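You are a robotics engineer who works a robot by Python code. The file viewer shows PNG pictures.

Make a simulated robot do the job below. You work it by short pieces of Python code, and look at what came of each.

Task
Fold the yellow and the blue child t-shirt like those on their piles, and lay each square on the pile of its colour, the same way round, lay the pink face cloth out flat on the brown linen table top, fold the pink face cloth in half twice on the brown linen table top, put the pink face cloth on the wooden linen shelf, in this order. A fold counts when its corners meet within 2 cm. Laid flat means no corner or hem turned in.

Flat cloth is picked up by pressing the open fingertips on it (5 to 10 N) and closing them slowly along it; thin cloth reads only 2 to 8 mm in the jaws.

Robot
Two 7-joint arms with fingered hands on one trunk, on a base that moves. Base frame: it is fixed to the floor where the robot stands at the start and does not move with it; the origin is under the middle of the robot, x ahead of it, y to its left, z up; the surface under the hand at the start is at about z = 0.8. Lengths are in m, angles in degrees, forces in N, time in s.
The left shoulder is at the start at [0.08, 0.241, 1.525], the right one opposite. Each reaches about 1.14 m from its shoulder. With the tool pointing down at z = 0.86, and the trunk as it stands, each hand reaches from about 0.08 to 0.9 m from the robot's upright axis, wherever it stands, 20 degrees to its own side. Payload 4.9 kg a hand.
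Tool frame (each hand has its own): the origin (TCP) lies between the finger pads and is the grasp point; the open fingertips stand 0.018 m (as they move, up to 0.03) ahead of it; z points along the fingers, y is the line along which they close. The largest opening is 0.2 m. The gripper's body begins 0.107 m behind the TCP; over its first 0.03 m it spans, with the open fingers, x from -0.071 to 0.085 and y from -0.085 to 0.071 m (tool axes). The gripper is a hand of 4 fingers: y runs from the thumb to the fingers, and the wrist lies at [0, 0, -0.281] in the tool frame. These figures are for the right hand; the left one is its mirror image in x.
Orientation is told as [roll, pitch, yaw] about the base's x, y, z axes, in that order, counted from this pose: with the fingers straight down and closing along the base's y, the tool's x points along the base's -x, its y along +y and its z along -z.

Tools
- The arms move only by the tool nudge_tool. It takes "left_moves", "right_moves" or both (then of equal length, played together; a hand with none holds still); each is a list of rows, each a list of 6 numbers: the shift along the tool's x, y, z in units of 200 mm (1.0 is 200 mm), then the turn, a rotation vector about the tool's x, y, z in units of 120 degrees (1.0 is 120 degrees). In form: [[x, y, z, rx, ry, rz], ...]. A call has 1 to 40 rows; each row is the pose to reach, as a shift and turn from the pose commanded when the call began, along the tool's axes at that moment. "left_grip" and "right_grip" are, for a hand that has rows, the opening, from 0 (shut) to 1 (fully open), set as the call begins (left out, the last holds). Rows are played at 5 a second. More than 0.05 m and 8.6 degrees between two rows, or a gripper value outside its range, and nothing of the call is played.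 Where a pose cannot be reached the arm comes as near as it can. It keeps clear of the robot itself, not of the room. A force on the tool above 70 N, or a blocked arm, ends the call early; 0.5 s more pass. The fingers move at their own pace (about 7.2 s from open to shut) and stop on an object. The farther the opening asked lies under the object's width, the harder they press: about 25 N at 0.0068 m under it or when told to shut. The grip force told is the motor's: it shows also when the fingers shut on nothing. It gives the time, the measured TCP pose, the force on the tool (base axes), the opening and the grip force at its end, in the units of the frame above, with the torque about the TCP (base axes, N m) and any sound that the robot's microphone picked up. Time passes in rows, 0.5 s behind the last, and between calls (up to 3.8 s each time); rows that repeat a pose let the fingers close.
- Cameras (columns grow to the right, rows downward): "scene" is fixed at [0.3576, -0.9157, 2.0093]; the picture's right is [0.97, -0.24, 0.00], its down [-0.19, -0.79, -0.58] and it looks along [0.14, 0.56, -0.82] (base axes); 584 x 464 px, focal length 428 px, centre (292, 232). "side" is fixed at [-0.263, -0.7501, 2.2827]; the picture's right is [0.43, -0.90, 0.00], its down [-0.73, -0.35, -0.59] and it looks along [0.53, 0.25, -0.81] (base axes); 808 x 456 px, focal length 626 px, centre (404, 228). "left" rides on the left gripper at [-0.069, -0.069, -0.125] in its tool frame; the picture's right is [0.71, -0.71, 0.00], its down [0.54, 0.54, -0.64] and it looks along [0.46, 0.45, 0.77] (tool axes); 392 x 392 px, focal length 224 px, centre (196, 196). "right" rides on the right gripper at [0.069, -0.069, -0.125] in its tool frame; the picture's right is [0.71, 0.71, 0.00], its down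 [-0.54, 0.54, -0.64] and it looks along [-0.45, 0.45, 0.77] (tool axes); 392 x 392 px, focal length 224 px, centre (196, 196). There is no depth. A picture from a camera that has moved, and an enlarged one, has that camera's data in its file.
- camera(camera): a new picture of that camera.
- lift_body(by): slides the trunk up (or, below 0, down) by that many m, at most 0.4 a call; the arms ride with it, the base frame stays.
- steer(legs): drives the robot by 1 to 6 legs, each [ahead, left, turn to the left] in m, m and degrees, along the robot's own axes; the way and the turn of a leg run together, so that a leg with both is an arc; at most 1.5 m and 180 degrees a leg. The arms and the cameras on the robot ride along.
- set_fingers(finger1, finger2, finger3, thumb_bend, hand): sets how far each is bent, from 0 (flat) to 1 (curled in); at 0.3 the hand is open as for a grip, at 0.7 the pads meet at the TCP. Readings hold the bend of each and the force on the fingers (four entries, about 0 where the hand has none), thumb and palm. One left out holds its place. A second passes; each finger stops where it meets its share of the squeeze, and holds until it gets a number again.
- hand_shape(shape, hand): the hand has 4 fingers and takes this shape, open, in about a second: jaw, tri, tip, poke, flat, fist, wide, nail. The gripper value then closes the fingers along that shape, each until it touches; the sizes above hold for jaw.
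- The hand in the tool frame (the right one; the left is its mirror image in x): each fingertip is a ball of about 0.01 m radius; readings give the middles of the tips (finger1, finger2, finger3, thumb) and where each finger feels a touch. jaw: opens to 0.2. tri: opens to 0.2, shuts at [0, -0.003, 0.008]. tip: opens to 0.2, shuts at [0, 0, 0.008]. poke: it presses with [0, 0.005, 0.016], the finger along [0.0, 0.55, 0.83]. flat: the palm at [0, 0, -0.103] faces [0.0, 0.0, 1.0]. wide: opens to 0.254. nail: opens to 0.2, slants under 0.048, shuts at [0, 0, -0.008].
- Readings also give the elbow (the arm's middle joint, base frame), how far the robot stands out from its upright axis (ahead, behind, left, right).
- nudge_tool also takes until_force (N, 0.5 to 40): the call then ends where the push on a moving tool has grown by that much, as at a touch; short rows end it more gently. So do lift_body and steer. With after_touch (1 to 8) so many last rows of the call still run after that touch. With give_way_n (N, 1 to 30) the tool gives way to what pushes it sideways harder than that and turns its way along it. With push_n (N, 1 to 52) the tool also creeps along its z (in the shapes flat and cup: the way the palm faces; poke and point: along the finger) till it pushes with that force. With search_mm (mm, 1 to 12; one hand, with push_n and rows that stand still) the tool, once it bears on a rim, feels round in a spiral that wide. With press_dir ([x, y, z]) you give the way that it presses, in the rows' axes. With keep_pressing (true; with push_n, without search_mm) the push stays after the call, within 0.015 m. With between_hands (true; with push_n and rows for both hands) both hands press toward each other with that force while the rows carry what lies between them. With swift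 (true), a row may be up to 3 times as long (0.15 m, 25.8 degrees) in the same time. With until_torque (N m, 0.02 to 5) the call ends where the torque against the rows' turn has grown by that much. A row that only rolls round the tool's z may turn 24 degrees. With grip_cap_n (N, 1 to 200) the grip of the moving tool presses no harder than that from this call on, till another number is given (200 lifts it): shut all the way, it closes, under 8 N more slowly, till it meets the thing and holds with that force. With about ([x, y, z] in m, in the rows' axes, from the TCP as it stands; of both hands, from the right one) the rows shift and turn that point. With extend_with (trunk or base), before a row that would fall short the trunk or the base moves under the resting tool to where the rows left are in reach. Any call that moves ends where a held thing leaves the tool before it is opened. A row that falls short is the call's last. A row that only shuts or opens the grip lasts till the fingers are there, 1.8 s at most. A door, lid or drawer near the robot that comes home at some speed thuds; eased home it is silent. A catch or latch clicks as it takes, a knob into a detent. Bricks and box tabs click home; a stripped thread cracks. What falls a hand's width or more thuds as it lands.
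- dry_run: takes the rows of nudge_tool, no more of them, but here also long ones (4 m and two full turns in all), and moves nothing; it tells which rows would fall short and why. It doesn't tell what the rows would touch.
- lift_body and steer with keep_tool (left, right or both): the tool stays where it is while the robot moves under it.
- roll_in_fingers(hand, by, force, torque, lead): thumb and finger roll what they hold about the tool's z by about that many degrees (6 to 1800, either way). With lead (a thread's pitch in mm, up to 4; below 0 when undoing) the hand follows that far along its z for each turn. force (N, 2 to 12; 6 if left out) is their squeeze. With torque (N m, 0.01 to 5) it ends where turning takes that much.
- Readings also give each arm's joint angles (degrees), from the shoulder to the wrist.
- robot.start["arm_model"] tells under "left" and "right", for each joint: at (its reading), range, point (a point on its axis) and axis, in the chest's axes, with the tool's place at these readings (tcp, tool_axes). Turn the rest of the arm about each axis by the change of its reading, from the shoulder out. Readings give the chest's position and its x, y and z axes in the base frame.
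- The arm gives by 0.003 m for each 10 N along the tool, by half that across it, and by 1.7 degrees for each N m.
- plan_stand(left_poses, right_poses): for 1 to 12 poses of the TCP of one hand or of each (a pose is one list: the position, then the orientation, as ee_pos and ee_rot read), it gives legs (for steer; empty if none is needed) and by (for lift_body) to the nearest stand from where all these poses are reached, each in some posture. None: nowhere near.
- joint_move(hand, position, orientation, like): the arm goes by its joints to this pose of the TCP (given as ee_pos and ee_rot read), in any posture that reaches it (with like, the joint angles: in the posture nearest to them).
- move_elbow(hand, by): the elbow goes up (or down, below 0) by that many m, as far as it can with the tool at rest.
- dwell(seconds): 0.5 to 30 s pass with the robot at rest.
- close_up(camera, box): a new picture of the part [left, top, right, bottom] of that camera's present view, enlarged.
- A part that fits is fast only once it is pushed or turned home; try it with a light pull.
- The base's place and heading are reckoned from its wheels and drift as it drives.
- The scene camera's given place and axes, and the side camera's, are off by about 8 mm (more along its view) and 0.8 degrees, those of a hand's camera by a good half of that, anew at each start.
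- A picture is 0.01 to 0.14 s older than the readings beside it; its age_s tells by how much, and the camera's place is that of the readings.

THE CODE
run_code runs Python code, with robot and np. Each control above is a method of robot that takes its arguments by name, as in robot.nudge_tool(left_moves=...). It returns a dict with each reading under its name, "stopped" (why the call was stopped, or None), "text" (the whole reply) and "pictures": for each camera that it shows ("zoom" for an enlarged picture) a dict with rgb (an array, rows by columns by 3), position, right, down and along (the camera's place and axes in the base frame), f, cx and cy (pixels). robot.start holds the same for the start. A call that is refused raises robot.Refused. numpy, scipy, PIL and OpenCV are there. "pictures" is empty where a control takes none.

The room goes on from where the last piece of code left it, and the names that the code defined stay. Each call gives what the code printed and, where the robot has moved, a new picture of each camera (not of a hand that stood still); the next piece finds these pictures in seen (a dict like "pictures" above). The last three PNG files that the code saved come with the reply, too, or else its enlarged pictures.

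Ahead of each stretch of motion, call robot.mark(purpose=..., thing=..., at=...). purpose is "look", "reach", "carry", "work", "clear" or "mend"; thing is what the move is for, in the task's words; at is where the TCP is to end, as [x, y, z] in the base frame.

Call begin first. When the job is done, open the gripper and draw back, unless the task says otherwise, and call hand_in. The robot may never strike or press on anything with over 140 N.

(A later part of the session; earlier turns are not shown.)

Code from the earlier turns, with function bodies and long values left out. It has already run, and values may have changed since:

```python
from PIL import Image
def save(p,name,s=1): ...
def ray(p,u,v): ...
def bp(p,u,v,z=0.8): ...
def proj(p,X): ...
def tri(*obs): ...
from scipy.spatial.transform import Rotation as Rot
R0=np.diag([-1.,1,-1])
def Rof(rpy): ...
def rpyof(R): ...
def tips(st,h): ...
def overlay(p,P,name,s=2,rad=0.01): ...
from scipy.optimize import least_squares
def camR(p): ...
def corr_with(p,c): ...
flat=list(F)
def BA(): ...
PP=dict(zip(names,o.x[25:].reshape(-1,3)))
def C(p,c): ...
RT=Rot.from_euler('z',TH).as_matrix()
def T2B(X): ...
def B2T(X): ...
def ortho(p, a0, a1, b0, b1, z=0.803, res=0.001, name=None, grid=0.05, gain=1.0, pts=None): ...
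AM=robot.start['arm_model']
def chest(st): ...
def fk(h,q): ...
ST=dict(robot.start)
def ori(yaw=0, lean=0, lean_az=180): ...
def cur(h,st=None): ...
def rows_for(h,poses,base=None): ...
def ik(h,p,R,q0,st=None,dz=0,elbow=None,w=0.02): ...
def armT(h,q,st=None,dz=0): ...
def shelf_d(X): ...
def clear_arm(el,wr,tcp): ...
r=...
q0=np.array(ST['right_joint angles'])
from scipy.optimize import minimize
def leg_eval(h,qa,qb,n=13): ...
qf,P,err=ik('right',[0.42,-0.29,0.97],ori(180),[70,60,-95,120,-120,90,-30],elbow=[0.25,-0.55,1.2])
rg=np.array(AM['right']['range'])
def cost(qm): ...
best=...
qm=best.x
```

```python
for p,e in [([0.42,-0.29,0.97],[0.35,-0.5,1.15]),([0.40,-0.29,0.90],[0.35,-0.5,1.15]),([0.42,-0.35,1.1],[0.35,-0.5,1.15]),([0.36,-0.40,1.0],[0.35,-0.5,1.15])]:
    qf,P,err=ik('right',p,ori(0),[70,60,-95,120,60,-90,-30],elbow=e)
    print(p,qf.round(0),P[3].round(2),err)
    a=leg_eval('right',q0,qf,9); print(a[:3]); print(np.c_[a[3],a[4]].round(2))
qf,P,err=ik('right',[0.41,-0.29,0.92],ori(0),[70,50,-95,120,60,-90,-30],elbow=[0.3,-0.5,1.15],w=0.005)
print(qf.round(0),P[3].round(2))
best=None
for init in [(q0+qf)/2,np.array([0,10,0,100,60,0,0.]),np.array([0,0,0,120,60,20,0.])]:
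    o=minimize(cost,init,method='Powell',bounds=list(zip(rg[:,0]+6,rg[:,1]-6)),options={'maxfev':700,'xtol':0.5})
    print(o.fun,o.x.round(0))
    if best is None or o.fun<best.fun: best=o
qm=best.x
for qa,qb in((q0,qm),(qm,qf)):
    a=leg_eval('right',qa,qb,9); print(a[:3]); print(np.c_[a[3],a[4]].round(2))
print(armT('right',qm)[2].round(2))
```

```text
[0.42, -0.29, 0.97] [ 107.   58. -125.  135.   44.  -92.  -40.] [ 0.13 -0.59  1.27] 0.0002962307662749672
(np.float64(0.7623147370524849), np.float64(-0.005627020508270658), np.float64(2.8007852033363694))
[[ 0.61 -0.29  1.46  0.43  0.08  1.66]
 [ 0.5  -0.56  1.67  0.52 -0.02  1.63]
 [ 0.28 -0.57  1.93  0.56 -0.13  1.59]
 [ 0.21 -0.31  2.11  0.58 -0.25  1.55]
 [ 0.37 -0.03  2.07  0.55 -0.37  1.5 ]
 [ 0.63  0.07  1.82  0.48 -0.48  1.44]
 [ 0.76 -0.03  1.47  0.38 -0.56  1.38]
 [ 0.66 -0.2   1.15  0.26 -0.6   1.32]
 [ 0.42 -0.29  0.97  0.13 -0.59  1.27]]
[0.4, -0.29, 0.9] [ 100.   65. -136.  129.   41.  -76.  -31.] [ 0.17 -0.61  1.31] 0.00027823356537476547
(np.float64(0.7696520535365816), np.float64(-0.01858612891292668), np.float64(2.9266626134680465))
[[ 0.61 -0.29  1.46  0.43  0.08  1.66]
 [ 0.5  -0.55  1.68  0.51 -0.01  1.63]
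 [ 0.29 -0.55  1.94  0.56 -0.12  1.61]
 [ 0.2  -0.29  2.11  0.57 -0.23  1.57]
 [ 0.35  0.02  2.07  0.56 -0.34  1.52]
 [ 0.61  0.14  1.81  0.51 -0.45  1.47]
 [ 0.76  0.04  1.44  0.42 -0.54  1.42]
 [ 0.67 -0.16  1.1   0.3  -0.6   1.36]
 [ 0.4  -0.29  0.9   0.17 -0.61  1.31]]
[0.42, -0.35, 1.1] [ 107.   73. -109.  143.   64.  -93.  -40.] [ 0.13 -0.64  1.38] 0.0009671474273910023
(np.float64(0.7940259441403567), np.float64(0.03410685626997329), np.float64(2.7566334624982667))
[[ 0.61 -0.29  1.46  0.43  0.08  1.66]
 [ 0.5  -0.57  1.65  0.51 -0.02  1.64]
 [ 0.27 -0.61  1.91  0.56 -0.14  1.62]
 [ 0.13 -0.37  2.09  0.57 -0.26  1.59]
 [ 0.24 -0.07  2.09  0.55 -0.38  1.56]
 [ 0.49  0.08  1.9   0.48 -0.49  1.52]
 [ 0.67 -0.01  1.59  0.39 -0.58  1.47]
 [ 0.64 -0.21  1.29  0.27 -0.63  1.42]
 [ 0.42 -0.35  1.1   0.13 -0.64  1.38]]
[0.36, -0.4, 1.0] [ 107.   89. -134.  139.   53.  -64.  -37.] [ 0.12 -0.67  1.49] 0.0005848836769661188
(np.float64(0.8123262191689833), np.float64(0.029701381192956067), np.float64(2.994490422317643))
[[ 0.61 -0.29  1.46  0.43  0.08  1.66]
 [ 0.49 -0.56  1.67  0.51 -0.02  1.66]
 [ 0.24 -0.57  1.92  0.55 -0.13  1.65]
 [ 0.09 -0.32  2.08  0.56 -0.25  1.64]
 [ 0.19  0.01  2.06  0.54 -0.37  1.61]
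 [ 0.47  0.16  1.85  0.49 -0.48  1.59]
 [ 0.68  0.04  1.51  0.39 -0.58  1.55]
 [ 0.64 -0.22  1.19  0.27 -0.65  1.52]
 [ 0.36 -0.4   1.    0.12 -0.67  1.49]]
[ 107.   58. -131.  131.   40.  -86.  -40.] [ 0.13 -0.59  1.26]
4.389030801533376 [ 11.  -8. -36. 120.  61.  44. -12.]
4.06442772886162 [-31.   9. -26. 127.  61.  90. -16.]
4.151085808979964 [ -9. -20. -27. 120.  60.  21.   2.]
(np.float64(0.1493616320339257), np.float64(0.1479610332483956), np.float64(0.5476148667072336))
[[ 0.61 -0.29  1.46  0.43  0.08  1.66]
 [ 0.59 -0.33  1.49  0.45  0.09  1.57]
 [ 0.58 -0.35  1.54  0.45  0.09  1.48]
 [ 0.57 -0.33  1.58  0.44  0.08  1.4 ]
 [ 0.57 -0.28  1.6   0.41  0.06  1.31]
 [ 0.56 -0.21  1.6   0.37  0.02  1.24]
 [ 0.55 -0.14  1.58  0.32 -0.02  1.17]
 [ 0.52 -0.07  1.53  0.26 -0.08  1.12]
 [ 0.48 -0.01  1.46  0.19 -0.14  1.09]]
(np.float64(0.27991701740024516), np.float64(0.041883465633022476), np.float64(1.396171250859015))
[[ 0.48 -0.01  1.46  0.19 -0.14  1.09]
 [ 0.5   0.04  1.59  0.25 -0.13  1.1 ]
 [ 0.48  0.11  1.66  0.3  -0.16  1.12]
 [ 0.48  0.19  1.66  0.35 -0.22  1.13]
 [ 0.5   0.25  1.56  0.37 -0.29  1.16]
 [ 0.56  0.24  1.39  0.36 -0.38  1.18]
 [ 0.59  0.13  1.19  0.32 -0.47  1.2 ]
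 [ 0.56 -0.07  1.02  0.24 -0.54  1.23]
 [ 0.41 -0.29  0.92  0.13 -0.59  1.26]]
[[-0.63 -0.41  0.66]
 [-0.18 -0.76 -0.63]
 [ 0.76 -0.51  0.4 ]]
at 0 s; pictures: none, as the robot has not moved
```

```python
def fkb(h,Q):
    # batched FK, table frame
    m=AM[h]; Q=np.atleast_2d(Q); n=len(Q)
    P0=np.array(m['point'],float); A0=np.array(m['axis'],float); A0/=np.linalg.norm(A0,axis=1)[:,None]
    R=np.tile(np.eye(3),(n,1,1)); t=np.zeros((n,3)); Ps=[]
    for i in range(7):
        Ps.append(R@P0[i]+t)
        Ri=Rot.from_rotvec(np.radians(Q[:,i]-m['at'][i])[:,None]*A0[i]).as_matrix()
        t=t+np.einsum('nij,nj->ni',R,P0[i]-Ri@P0[i]); R=R@Ri
    tcp=R@np.array(m['tcp'])+t; Rt=R@np.array(m['tool_axes']).T
    c0,Rc=chest(ST); M=RT.T@Rc; o=B2T(c0)
    return np.stack(Ps,1)@M.T+o,tcp@M.T+o,M@Rt
PL,tl,_=armT('left',ST['left_joint angles'])
sL=np.linspace(0,1,8)[:,None]
LEFTPTS=np.vstack([PL[3]+(PL[5]-PL[3])*sL,PL[5]+(tl-PL[5])*sL])
def path_terms(qs,n=11):
    L=0;devs=[];pen=0;out=[]
    for qa,qb in zip(qs[:-1],qs[1:]):
        P,T,R=fkb('right',qa+(qb-qa)*np.linspace(0,1,n)[:,None])
        d=T[-1]-T[0]; u=np.clip((T-T[0])@d/(d@d+1e-9),0,1); dev=np.linalg.norm(T-T[0]-u[:,None]*d,axis=1).max(); devs.append(dev)
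        L+=np.linalg.norm(np.diff(T,axis=0),axis=1).sum()+0.5*np.linalg.norm(np.diff(P[:,5],axis=0),axis=1).sum()+0.003*np.abs(qb-qa).max()
        pen+=30*max(0,dev-0.16)+30*max(0,min(T[0,2],T[-1,2])-0.03-T[:,2].min())
        for X,r in ((T,0.24),(P[:,5],0.15),((T+P[:,5])/2,0.18)):
            pen+=5*(np.maximum(0,r-shelf_d(X)).sum()+np.maximum(0,X[:,0]+r-0.873).sum()+np.maximum(0,-0.72-X[:,1]).sum())
            pen+=5*np.maximum(0,r+0.1-np.linalg.norm(X[:,None]-LEFTPTS[None],axis=2).min(1)).sum()
            pen+=5*np.maximum(0,r+0.17-np.hypot(X[:,0],X[:,1])).sum()
        pen+=5*np.maximum(0,0.93-T[:,2]).sum()+5*np.maximum(0,0.25-np.hypot(P[:,3,0],P[:,3,1])).sum()
        out.append(np.c_[T,R[:,:,2],P[:,3]])
    return L,devs,pen,out
res=[]
for e in ([0.0,-0.35,1.1],[0.1,-0.5,1.2]):
    qf,P,err=ik('right',[0.42,-0.30,0.95],ori(0),[30,0,-30,110,10,-100,0],elbow=e,w=0.003)
    print('qf',qf.round(0),P[3].round(2),err)
    for init in [np.array([-20,10,40,90,60,20,0.]),np.array([-20,-10,30,110,40,0,0.]),np.array([-37,30,71,100,68,0,0.]),(q0+qf)/2]:
        f=lambda x:(lambda a:a[0]+a[2])(path_terms([q0,x,qf]))
        o=minimize(f,init,method='Powell',bounds=list(zip(rg[:,0]+6,rg[:,1]-6)),options={'maxfev':1500,'xtol':0.3})
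        a=path_terms([q0,o.x,qf]); print(round(o.fun,2),o.x.round(0),np.round(a[1],2),round(a[2],2)); res.append((o.fun,o.x,qf))
res.sort(key=lambda t:t[0]); _,qm,qf=res[0]
np.set_printoptions(suppress=True,linewidth=150)
for x in path_terms([q0,qm,qf])[3]: print(x.round(2))
```

```text
qf [ -30.  -25.   43.  133.   18. -113.  -81.] [ 0.03 -0.35  1.11] 2.687434288141758e-05
2.88 [-10. -57.  72. 133.   9.  -6. -84.] [0.16 0.14] 0.05
3.25 [   6.  -60.   46.  121.   39.   38. -157.] [0.16 0.17] 0.27
3.27 [  16.  -58.   53.  135.   63.   17. -119.] [0.16 0.14] 0.33
2.97 [  5. -60.  67. 138.  48.  -2. -63.] [0.16 0.13] 0.1
qf [-61. -46.  54. 133.  36. -99. -55.] [ 0.07 -0.52  1.2 ] 3.1572878635298086e-05
3.36 [   1.  -59.   57.  122.   34.   20. -109.] [0.16 0.16] 0.43
3.83 [ 27. -58.  30. 140.  32.  47. -39.] [0.16 0.16] 0.97
3.93 [ -8. -49.  61. 116.  40.   9.  54.] [0.16 0.15] 1.11
3.42 [  7. -59.  66. 135.  47.   0.  45.] [0.16 0.14] 0.54
[[ 0.61 -0.29  1.46  0.   -0.   -1.    0.43  0.08  1.66]
 [ 0.56 -0.39  1.4  -0.23 -0.39 -0.89  0.46  0.08  1.53]
 [ 0.5  -0.48  1.4  -0.44 -0.67 -0.59  0.46  0.05  1.41]
 [ 0.46 -0.55  1.44 -0.55 -0.82 -0.17  0.44  0.    1.29]
 [ 0.43 -0.59  1.49 -0.52 -0.81  0.27  0.39 -0.06  1.19]
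 [ 0.44 -0.6   1.53 -0.32 -0.7   0.64  0.31 -0.14  1.12]
 [ 0.46 -0.6   1.54 -0.02 -0.54  0.84  0.21 -0.21  1.08]
 [ 0.49 -0.61  1.52  0.34 -0.4   0.85  0.1  -0.28  1.08]
 [ 0.5  -0.63  1.47  0.65 -0.33  0.69 -0.01 -0.34  1.11]
 [ 0.47 -0.66  1.41  0.84 -0.35  0.41 -0.11 -0.37  1.18]
 [ 0.42 -0.71  1.36  0.88 -0.45  0.11 -0.2  -0.4   1.27]]
[[ 0.42 -0.71  1.36  0.88 -0.45  0.11 -0.2  -0.4   1.27]
 [ 0.44 -0.71  1.3   0.86 -0.51 -0.03 -0.18 -0.4   1.25]
 [ 0.46 -0.7   1.24  0.83 -0.53 -0.18 -0.16 -0.4   1.23]
 [ 0.48 -0.67  1.17  0.78 -0.52 -0.34 -0.13 -0.4   1.21]
 [ 0.49 -0.64  1.12  0.72 -0.48 -0.5  -0.11 -0.4   1.19]
 [ 0.49 -0.59  1.07  0.65 -0.41 -0.65 -0.09 -0.4   1.17]
 [ 0.49 -0.53  1.02  0.55 -0.32 -0.77 -0.06 -0.39  1.16]
 [ 0.49 -0.47  0.99  0.44 -0.22 -0.87 -0.04 -0.38  1.14]
 [ 0.47 -0.41  0.96  0.31 -0.13 -0.94 -0.02 -0.37  1.13]
 [ 0.45 -0.35  0.95  0.16 -0.05 -0.99  0.   -0.36  1.12]
 [ 0.42 -0.3   0.95  0.    0.   -1.    0.03 -0.35  1.11]]
at 0 s; pictures: none, as the robot has not moved
```

```python
def ik_fix(h,p,R,q0,j,val,dz=0):
    c0,Rc=chest(ST); c0=c0+[0,0,dz]
    pc=Rc.T@(T2B(p)-c0); Rr=Rc.T@RT@R; rg=np.array(AM[h]['range'])
    def f(q):
        P,A,t,Rt=fk(h,q); return np.r_[(t-pc)*10,Rot.from_matrix(Rt.T@Rr).as_rotvec()*3,np.radians(q[j]-val)]
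    o=least_squares(f,np.clip(q0,rg[:,0]+1,rg[:,1]-1),bounds=(rg[:,0],rg[:,1])); return o.x,o.cost
res=[]
for pf in ([0.42,-0.30,0.95],[0.47,-0.36,1.0]):
  for q1 in (40,60,75,90):
    qf,c=ik_fix('right',pf,ori(0),[q1,40,-100,130,30,-100,-20],0,q1)
    P=armT('right',qf)[0]
    print('qf',qf.round(0),P[3].round(2),round(c,5))
    if c>1e-4: continue
    for init in [np.array([0,-30,20,130,30,0,-20.]),np.array([40,-20,-20,130,60,0,0.]),np.array([20,20,0,110,60,60,0.])]:
        f=lambda x:(lambda a:a[0]+a[2])(path_terms([q0,x,qf]))
        o=minimize(f,init,method='Powell',bounds=list(zip(rg[:,0]+6,rg[:,1]-6)),options={'maxfev':1500,'xtol':0.3})
        a=path_terms([q0,o.x,qf]); print('  ',round(o.fun,2),o.x.round(0),np.round(a[1],2),round(a[2],2)); res.append((o.fun,o.x,qf))
res.sort(key=lambda t:t[0]); _,qm,qf=res[0]
for x in path_terms([q0,qm,qf])[3]: print(x.round(2))
```

```text
qf [  63.   97. -147.  132.   51.  -48.    2.] [ 0.42 -0.56  1.54] 0.10478
qf [  67.   96. -147.  132.   49.  -47.    0.] [ 0.4  -0.58  1.53] 0.01071
qf [  75.   91. -143.  133.   49.  -53.   -7.] [ 0.35 -0.61  1.5 ] 0.0
   20.41 [  97.   46.  -14.  141. -150.   -4.  -13.] [0.2 0.5] 15.7
   17.93 [ -37.   55.  -81.  114.   94.   66. -126.] [0.45 0.26] 13.34
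   20.84 [ -28.   72.  -96.  114.  100.   80. -160.] [0.49 0.24] 16.11
qf [  90.   78. -134.  133.   49.  -69.  -23.] [ 0.25 -0.64  1.4 ] 0.0
   20.03 [ 61.  32.  -7. 126.  33.  25. 104.] [0.16 0.51] 16.4
   39.55 [-44.  41. -29.  63. 118.  28. 108.] [0.5  0.24] 34.77
   22.95 [  -7.   79.  -23.  141.  117.  105. -123.] [0.18 0.44] 19.03
qf [  65.  108. -147.  129.   65.  -37.  -12.] [ 0.41 -0.55  1.63] 0.11075
qf [  68.  108. -147.  129.   63.  -36.  -12.] [ 0.39 -0.57  1.63] 0.01058
qf [  75.  103. -141.  129.   63.  -43.  -18.] [ 0.35 -0.6   1.6 ] 0.0
   17.79 [ 97.  15. -26. 133. -13.  75.  96.] [0.17 0.47] 14.17
   40.88 [-44.  40. -24.  59.  28.  28. -10.] [0.48 0.22] 36.06
   24.89 [ -45.   67.  -83.  108.  120.   60. -123.] [0.54 0.31] 19.72
qf [  90.   88. -128.  129.   62.  -63.  -31.] [ 0.25 -0.65  1.48] 0.0
   17.1 [ 101.   36.    5.  140.   87.  -41. -106.] [0.2  0.41] 12.97
   15.18 [  99.   36.  -21.  130.  157.  -29. -128.] [0.22 0.37] 11.44
   40.23 [-42.  35. -50.  47.  80.  89.   7.] [0.4 0.3] 35.45
[[ 0.61 -0.29  1.46  0.   -0.   -1.    0.43  0.08  1.66]
 [ 0.61 -0.48  1.51  0.16 -0.39 -0.91  0.51  0.01  1.61]
 [ 0.55 -0.64  1.61  0.11 -0.76 -0.64  0.55 -0.08  1.56]
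 [ 0.45 -0.73  1.73 -0.07 -0.97 -0.25  0.58 -0.18  1.51]
 [ 0.37 -0.75  1.85 -0.25 -0.95  0.18  0.57 -0.28  1.46]
 [ 0.32 -0.71  1.95 -0.34 -0.75  0.56  0.53 -0.38  1.41]
 [ 0.32 -0.66  2.   -0.29 -0.47  0.84  0.47 -0.45  1.36]
 [ 0.35 -0.61  2.   -0.12 -0.19  0.97  0.4  -0.51  1.31]
 [ 0.38 -0.58  1.96  0.07  0.03  1.    0.31 -0.54  1.27]
 [ 0.39 -0.56  1.89  0.23  0.19  0.95  0.23 -0.54  1.22]
 [ 0.37 -0.54  1.81  0.3   0.31  0.9   0.16 -0.51  1.18]]
[[ 0.37 -0.54  1.81  0.3   0.31  0.9   0.16 -0.51  1.18]
 [ 0.47 -0.45  1.79  0.41  0.5   0.77  0.17 -0.54  1.21]
 [ 0.55 -0.36  1.74  0.47  0.66  0.58  0.18 -0.56  1.24]
 [ 0.6  -0.28  1.67  0.5   0.79  0.35  0.2  -0.58  1.27]
 [ 0.64 -0.21  1.57  0.49  0.87  0.08  0.21 -0.6   1.29]
 [ 0.65 -0.16  1.46  0.44  0.88 -0.19  0.22 -0.61  1.32]
 [ 0.64 -0.15  1.34  0.36  0.81 -0.46  0.23 -0.62  1.35]
 [ 0.61 -0.16  1.23  0.27  0.68 -0.68  0.24 -0.63  1.38]
 [ 0.57 -0.2   1.13  0.17  0.49 -0.86  0.24 -0.64  1.42]
 [ 0.52 -0.27  1.05  0.08  0.25 -0.96  0.25 -0.65  1.45]
 [ 0.47 -0.36  1.   -0.    0.   -1.    0.25 -0.65  1.48]]
at 0 s; pictures: none, as the robot has not moved
```

```python
q1=robot.close_up(camera='scene',box=[0,250,270,464])['pictures']['zoom']
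q2=robot.close_up(camera='side',box=[400,280,808,456])['pictures']['zoom']
q3=robot.close_up(camera='side',box=[100,260,460,456])['pictures']['zoom']
for n,q in (('a',q1),('b',q2),('c',q3)):
    im=np.clip(255*(q['rgb']/255.)**0.65,0,255).astype(np.uint8); Image.fromarray(im).resize((int(im.shape[1]*1.5),int(im.shape[0]*1.5)),Image.LANCZOS).save(n+'.png')
```

```text
at 0 s; pictures: a.png, b.png, c.png
```

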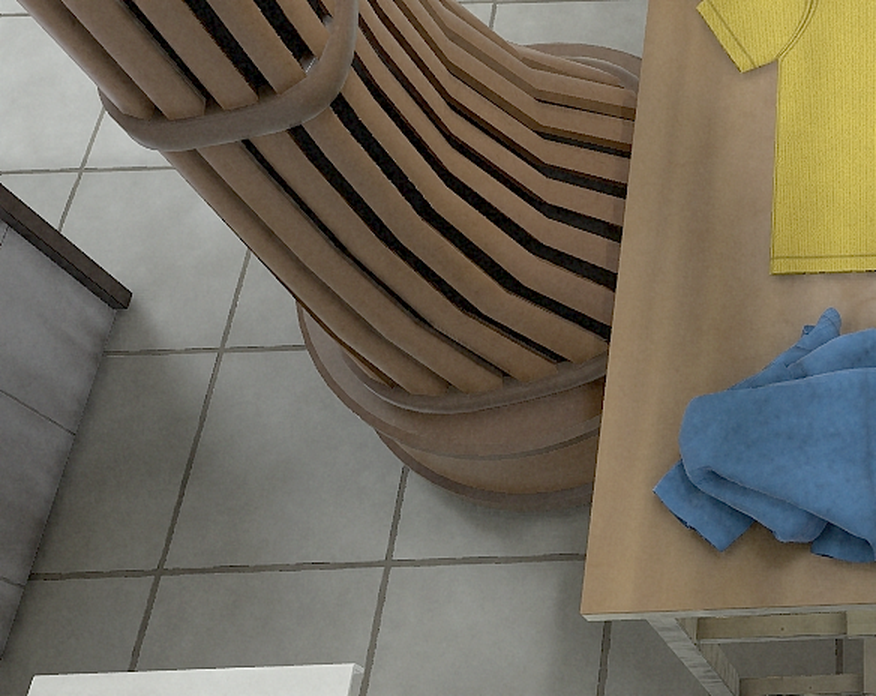

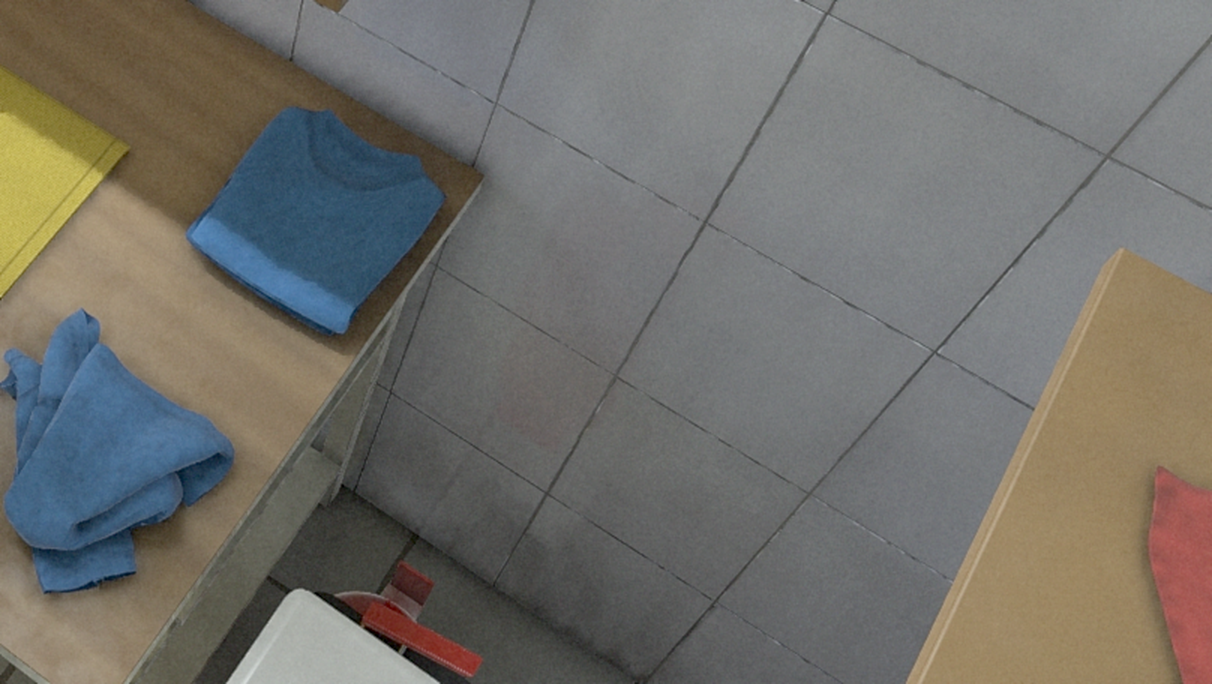

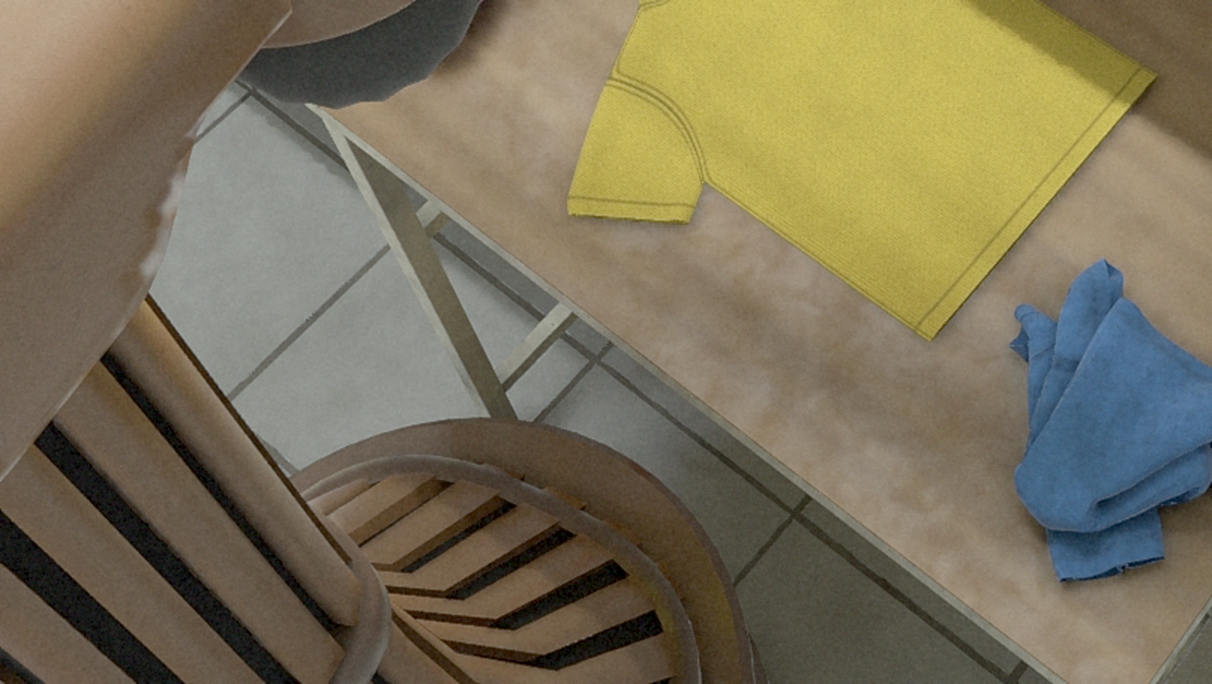

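```python
X,e=tri((C(q1,'scene'),357/1.5,663/1.5),(C(q2,'side'),298/1.5,589/1.5)); print(B2T(X).round(3),e)
for z in (0,0.4,0.8,1.0,1.2):
    print(z,'scene white',B2T(bp(C(q1,'scene'),357/1.5,663/1.5,z)).round(2),B2T(bp(C(q1,'scene'),33/1.5,675/1.5,z)).round(2),'side white',B2T(bp(C(q2,'side'),298/1.5,589/1.5,z)).round(2),'wood',B2T(bp(C(q2,'side'),1120/1.5,249/1.5,z)).round(2),B2T(bp(C(q2,'side'),910/1.5,683/1.5,z)).round(2))
for uv in ((130,305),(115,310),(30,580),(0,680)): print('back',B2T(bp(C(q1,'scene'),uv[0]/1.5,uv[1]/1.5,0)).round(2))
```

```text
[ 0.268 -0.693  1.274] [0.0012, 0.0012]
0 scene white [-0.21 -0.47  0.  ] [-0.62 -0.47  0.  ] side white [ 0.73 -0.57  0.  ] wood [ 1.82 -1.22  0.  ] [ 1.08 -1.22  0.  ]
0.4 scene white [-0.06 -0.54  0.4 ] [-0.39 -0.54  0.4 ] side white [ 0.58 -0.61  0.4 ] wood [ 1.48 -1.15  0.4 ] [ 0.87 -1.14  0.4 ]
0.8 scene white [ 0.09 -0.61  0.8 ] [-0.16 -0.61  0.8 ] side white [ 0.44 -0.65  0.8 ] wood [ 1.15 -1.07  0.8 ] [ 0.67 -1.07  0.8 ]
1.0 scene white [ 0.17 -0.64  1.  ] [-0.04 -0.64  1.  ] side white [ 0.37 -0.67  1.  ] wood [ 0.98 -1.03  1.  ] [ 0.56 -1.03  1.  ]
1.2 scene white [ 0.24 -0.68  1.2 ] [ 0.08 -0.68  1.2 ] side white [ 0.29 -0.69  1.2 ] wood [ 0.81 -0.99  1.2 ] [ 0.46 -0.99  1.2 ]
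back [-0.65  0.03  0.  ]
back [-0.67  0.02  0.  ]
back [-0.66 -0.36  0.  ]
back [-0.66 -0.48  0.  ]
at 0 s; pictures: none, as the robot has not moved
```

```python
q1=robot.close_up(camera='scene',box=[0,410,130,464])['pictures']['zoom']
q2=robot.close_up(camera='side',box=[460,395,590,456])['pictures']['zoom']
q3=robot.close_up(camera='side',box=[0,0,300,200])['pictures']['zoom']
for n,q in (('a',q1),('b',q2),('c',q3)):
    im=np.clip(255*(q['rgb']/255.)**0.8,0,255).astype(np.uint8); Image.fromarray(im).resize((int(im.shape[1]*1.5),int(im.shape[0]*1.5)),Image.LANCZOS).save(n+'.png')
```

```text
at 0 s; pictures: a.png, b.png, c.png
```

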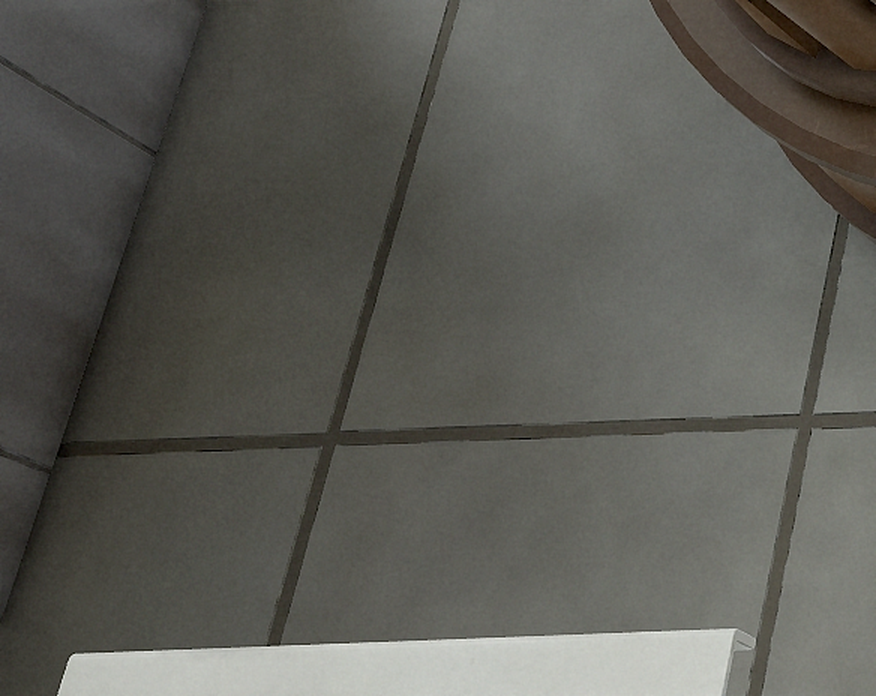

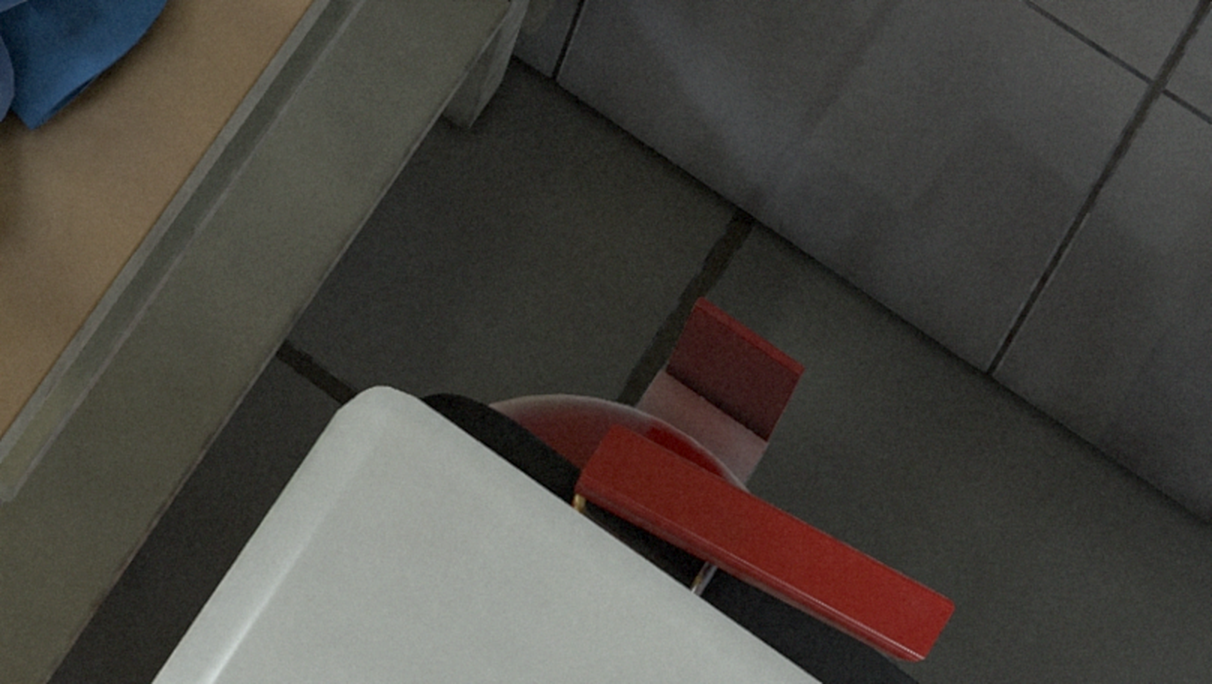

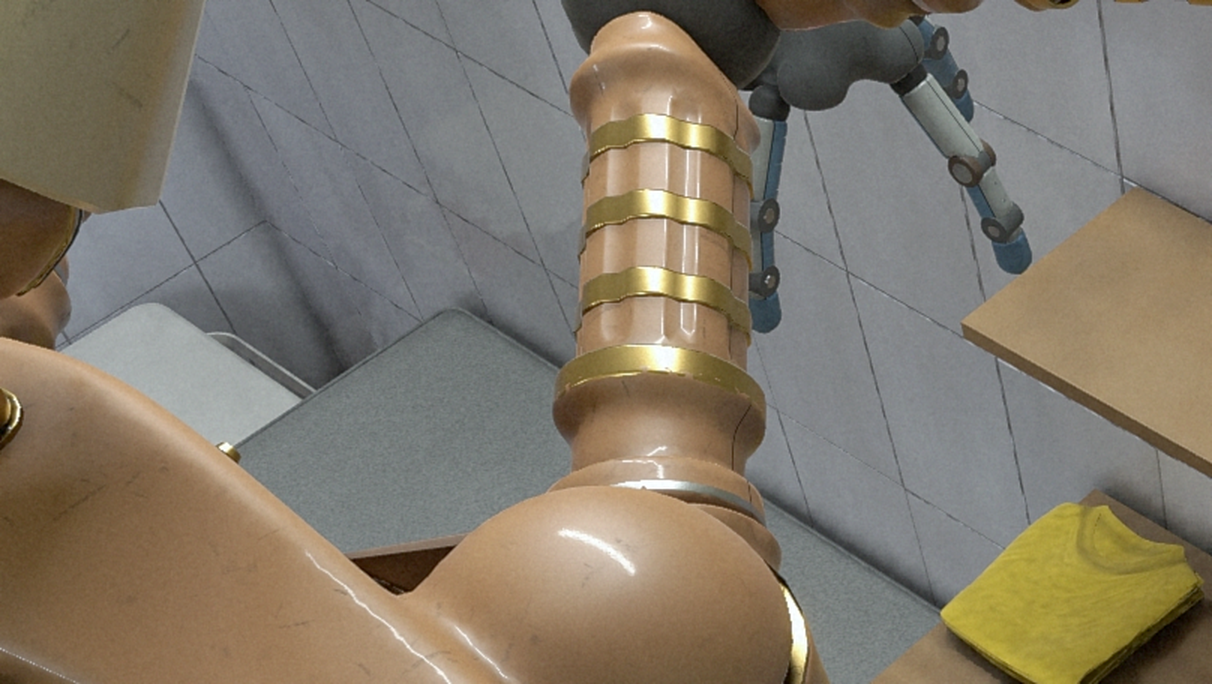

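```python
LOG=[]
def upd(r,show=True):
    global ST
    for k,v in r.items():
        if k not in('pictures','text'): ST[k]=v
    LOG.append({k:v for k,v in r.items() if k!='pictures'})
    if show: status(r)
    return r
def status(r=None):
    if r is not None: print('t',r.get('t'),'stopped',r.get('stopped'),{k:v for k,v in r.items() if ('short' in k or 'sound' in k or 'touch' in k or 'heard' in k)})
    for h in('left','right'):
        p,R=cur(h)
        print(' ',h,p.round(4),'z',R[:,2].round(2),'y',R[:,1].round(2),'F',B2T(ST[h+'_wrist_force']).round(1),'w',ST[h+'_gripper_width'],'gf',ST[h+'_finger_force'],'q',np.round(ST[h+'_joint angles']).astype(int),'el',B2T(ST[h+'_elbow']).round(2))
def mark(purpose,thing,atT): robot.mark(purpose=purpose,thing=thing,at=[float(x) for x in T2B(atT)])
YS='yellow child t-shirt';BS='blue child t-shirt';PC='pink face cloth'
mark('reach',YS,[0.345,-0.02,0.82])
d=T2B([-0.08,-0.10,0])-np.array([-0.0007,-0.0019,0]); d=Rot.from_euler('z',5.95,degrees=True).apply(d)
r=upd(robot.steer(legs=[[float(d[0]),float(d[1]),-11.9]])); print(r['text'])
```

```text
t 1.9 stopped None {}
  left [ 0.5071 -0.0774  1.4147] z [ 0.  0. -1.] y [-0.  1.  0.] F [-1.6 -1.3 -1.3] w 0.1999 gf 0.2 q [ 29 100 -75 108 -76 100  -8] el [0.4  0.32 1.61]
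  right [ 0.4606 -0.511   1.4549] z [ 0.  0. -1.] y [0. 1. 0.] F [-0.7 -0.6  1. ] w 0.1999 gf 0.1 q [-38 106  71 116  68  99   8] el [ 0.36 -0.11  1.66]
t: 1.9
left_ee_pos: [0.4802, -0.1803, 1.4147]
left_ee_rot: [0.2, -0.1, -11.9]
left_wrist_force: [-1.8, -0.9, -1.3]
left_moment: [0.18, -0.38, 0.06]
left_gripper_width: 0.1999
left_finger_force: 0.2
left_shape: jaw
left_bend: [0.3, 0.3, 0.3, 0.3]
left_finger forces: [0.0, 0.0, 0.1, 0.0, 0.0, 0.0]
left_fingertips: [[-0.1095, -0.0003, 0.0071], [0.0004, 0.1104, 0.0081], [0.109, -0.0008, 0.0086], [0.0, -0.1103, 0.0077]]
left_joint angles: [29.3, 99.9, -75.3, 108.5, -76.0, 100.5, -8.3]
left_elbow: [0.461, 0.229, 1.612]
right_ee_pos: [0.3453, -0.595, 1.4549]
right_ee_rot: [0.2, -0.1, -12.0]
right_wrist_force: [-0.8, -0.4, 1.0]
right_moment: [0.17, 0.1, 0.0]
right_gripper_width: 0.1999
right_finger_force: 0.1
right_shape: jaw
right_bend: [0.3, 0.3, 0.3, 0.3]
right_finger forces: [0.0, 0.0, 0.1, 0.1, 0.1, 0.0]
right_fingertips: [[0.1092, 0.0002, 0.008], [-0.0005, 0.1088, 0.0077], [-0.1092, 0.0002, 0.0084], [-0.0008, -0.1099, 0.0082]]
right_joint angles: [-37.7, 105.5, 71.4, 115.8, 68.0, 99.2, 7.6]
right_elbow: [0.333, -0.185, 1.657]
trunk travel left (down, up): [-0.542, 0.298]
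robot x, y, heading: [-0.0972, -0.085, -11.8]
stands out: [0.71, 0.3, 0.49, 0.53]
chest position: [-0.0935, -0.0867, 1.5245]
chest axes: [[0.9785, -0.2064, -0.003], [0.2064, 0.9785, 0.002], [0.0025, -0.0026, 1.0]]
at 2 s; pictures: scene, right, left, side
```

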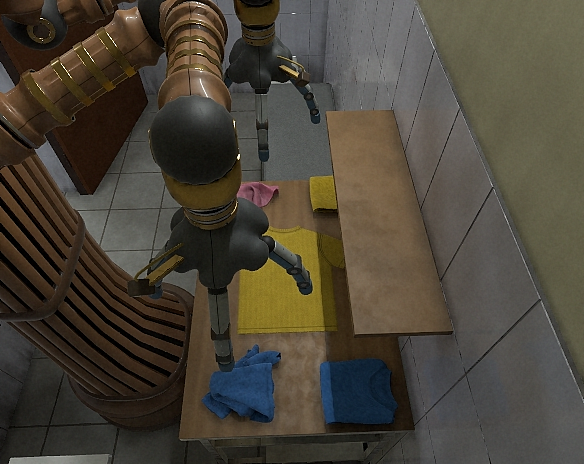

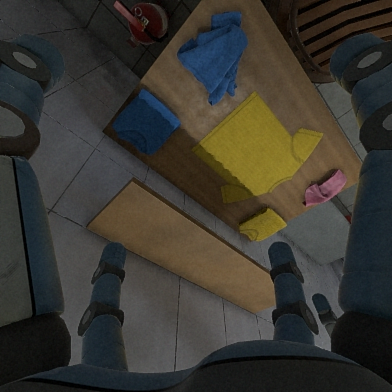

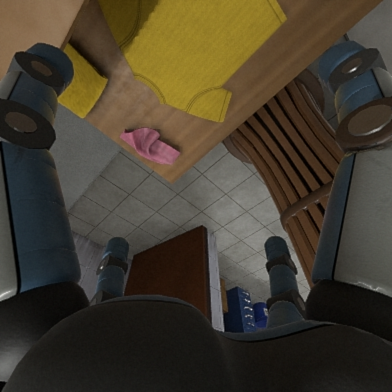

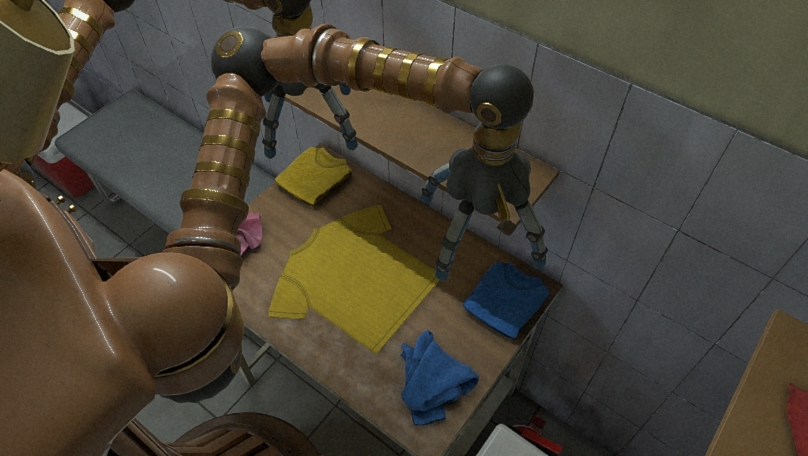

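```python
zr=robot.close_up(camera='right',box=[150,60,350,260])['pictures']['zoom']
zl=robot.close_up(camera='left',box=[100,0,300,200])['pictures']['zoom']
kp=[B2T(PP[k]) for k in flat]
a=ortho(C(zr,'right'),0.25,0.85,-0.35,0.15,gain=1.5,pts=kp); b=ortho(C(zl,'left'),0.25,0.85,-0.35,0.15,gain=1.3,pts=kp)
Image.fromarray(np.hstack([a,b])).resize((1500,900),Image.LANCZOS).save('a.png')
q=robot.close_up(camera='right',box=[80,0,200,100])['pictures']['zoom']
im=np.clip(255*(q['rgb']/255.)**0.6,0,255).astype(np.uint8); Image.fromarray(im).resize((784,784),Image.LANCZOS).save('b.png')
```

```text
at 2 s; pictures: a.png, b.png
```

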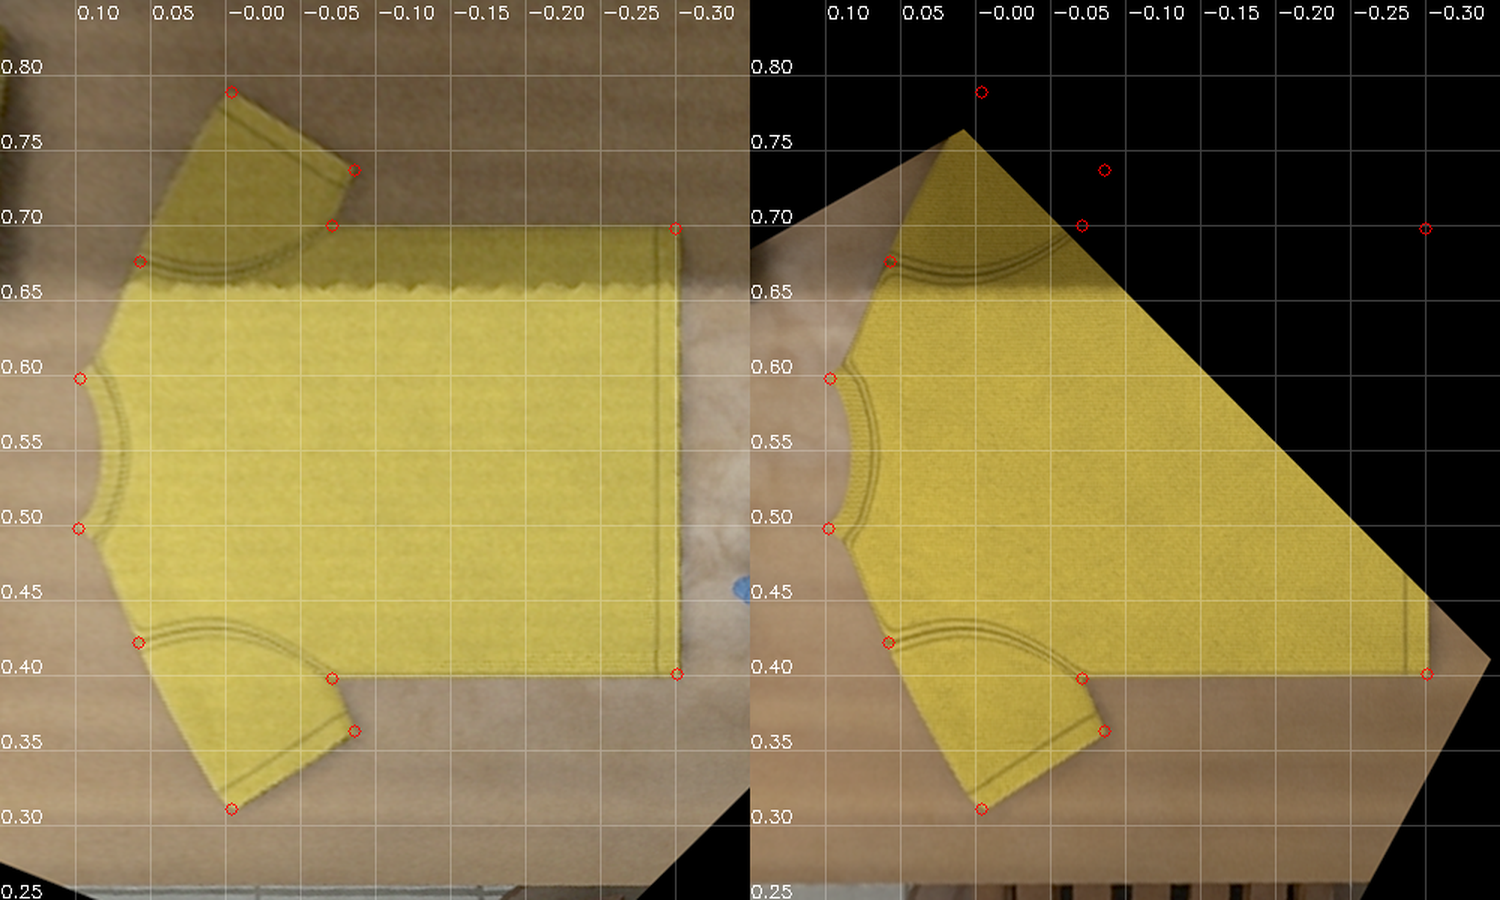

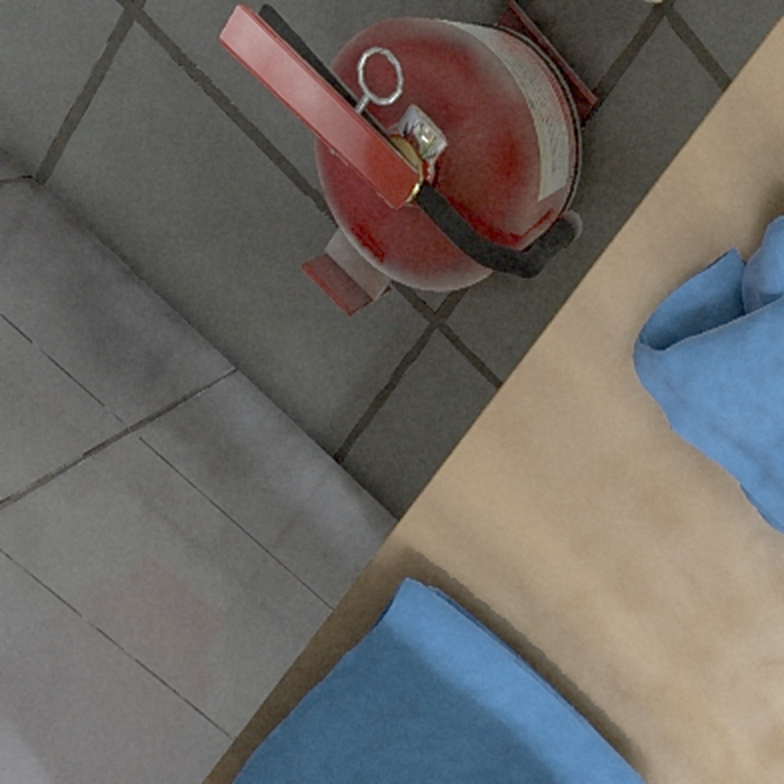

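```python
q2=robot.close_up(camera='side',box=[460,395,590,456])['pictures']['zoom']
full=robot.camera(camera='right')['pictures']['right']
P=[bp(C(q2,'side'),385/1.5,388/1.5,z) for z in (0.4,0.6,0.7,0.8,0.9,1.0,1.1,1.27)]
print(B2T(P).round(2))
f2=dict(C(full,'right')); f2['rgb']=np.clip(255*(full['rgb']/255.)**0.6,0,255)
overlay(f2,P,'a.png',s=2.5,rad=0.005)
q=robot.close_up(camera='right',box=[140,0,280,60])['pictures']['zoom']
im=np.clip(255*(q['rgb']/255.)**0.6,0,255).astype(np.uint8); Image.fromarray(im).resize((784,784),Image.LANCZOS).save('b.png')
```

```text
[[ 0.59 -0.61  0.4 ]
 [ 0.51 -0.63  0.6 ]
 [ 0.48 -0.64  0.7 ]
 [ 0.44 -0.65  0.8 ]
 [ 0.4  -0.66  0.9 ]
 [ 0.37 -0.67  1.  ]
 [ 0.33 -0.68  1.1 ]
 [ 0.27 -0.7   1.27]]
a.png [ 0.446 -0.722  0.4  ] 397.0 108.3
a.png [ 0.371 -0.726  0.6  ] 401.1 69.3
a.png [ 0.334 -0.727  0.7  ] 404.0 41.4
a.png [ 0.297 -0.729  0.8  ] 407.9 4.2
a.png [ 0.259 -0.73   0.9  ] 413.4 -47.8
a.png [ 0.222 -0.732  1.   ] 421.7 -125.8
a.png [ 0.184 -0.734  1.1  ] 435.4 -255.8
a.png [ 0.121 -0.736  1.27 ] 506.9 -933.7
at 2 s; pictures: a.png, b.png
```

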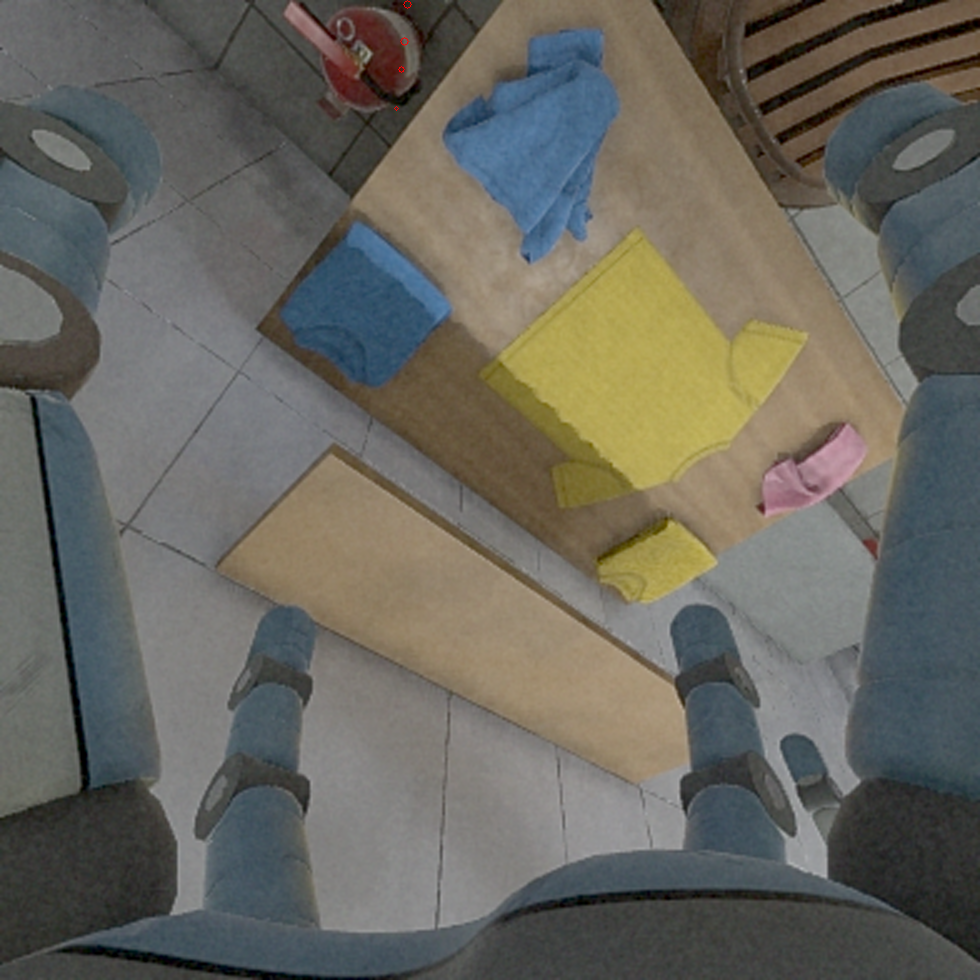

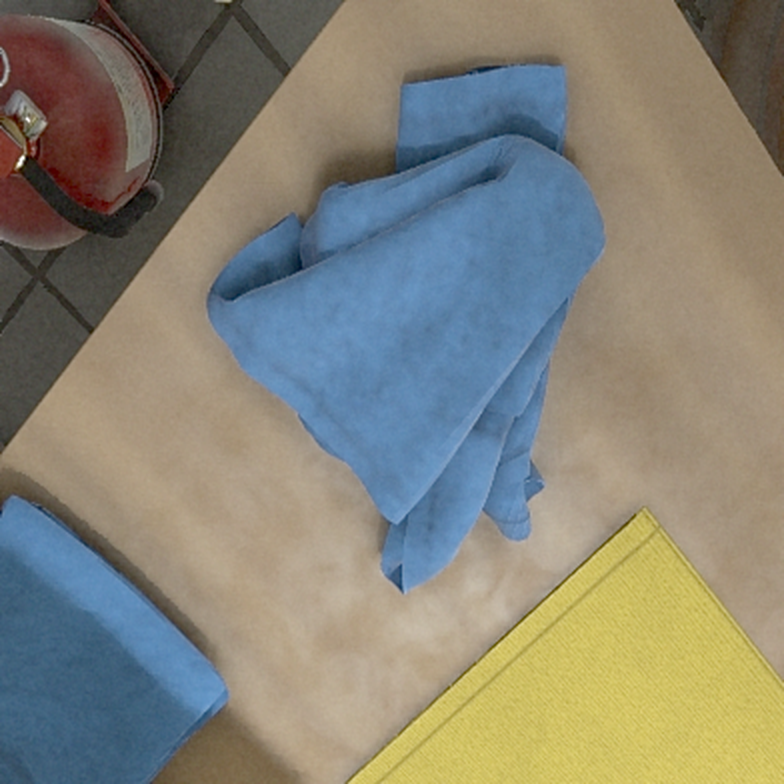

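```python
p,R=cur('right')
mark('look',YS,p)
poses=[(p,ori(y)) for y in (15,37,60,83,106,125,135)]
r=upd(robot.nudge_tool(right_moves=rows_for('right',poses)))
f=r['pictures']['right']; im=np.clip(255*(f['rgb']/255.)**0.7,0,255).astype(np.uint8); Image.fromarray(im).resize((980,980),Image.LANCZOS).save('a.png'); look1=f
```

```text
t 4.6 stopped None {}
  left [ 0.5087 -0.0739  1.4139] z [-0. -0. -1.] y [0. 1. 0.] F [-0.6  0.2  0.5] w 0.1999 gf 0.1 q [ 29 100 -75 108 -76 100  -8] el [0.4  0.32 1.61]
  right [ 0.4614 -0.5079  1.4555] z [-0. -0. -1.] y [-0.71 -0.71  0.  ] F [-2.5  0.5  0.9] w 0.1999 gf 0.0 q [ -40  113   76  116   64   92 -124] el [ 0.34 -0.11  1.71]
Traceback (most recent call last):
  File "code23", line 5, in <module>
    f=r['pictures']['right']; im=np.clip(255*(f['rgb']/255.)**0.7,0,255).astype(np.uint8); Image.fromarray(im).resize((980,980),Image.LANCZOS).save('a.png'); look1=f
      ~~~~~~~~~~~~~^^^^^^^^^
KeyError: 'right'
at 5 s; pictures: scene, right, left, side
```

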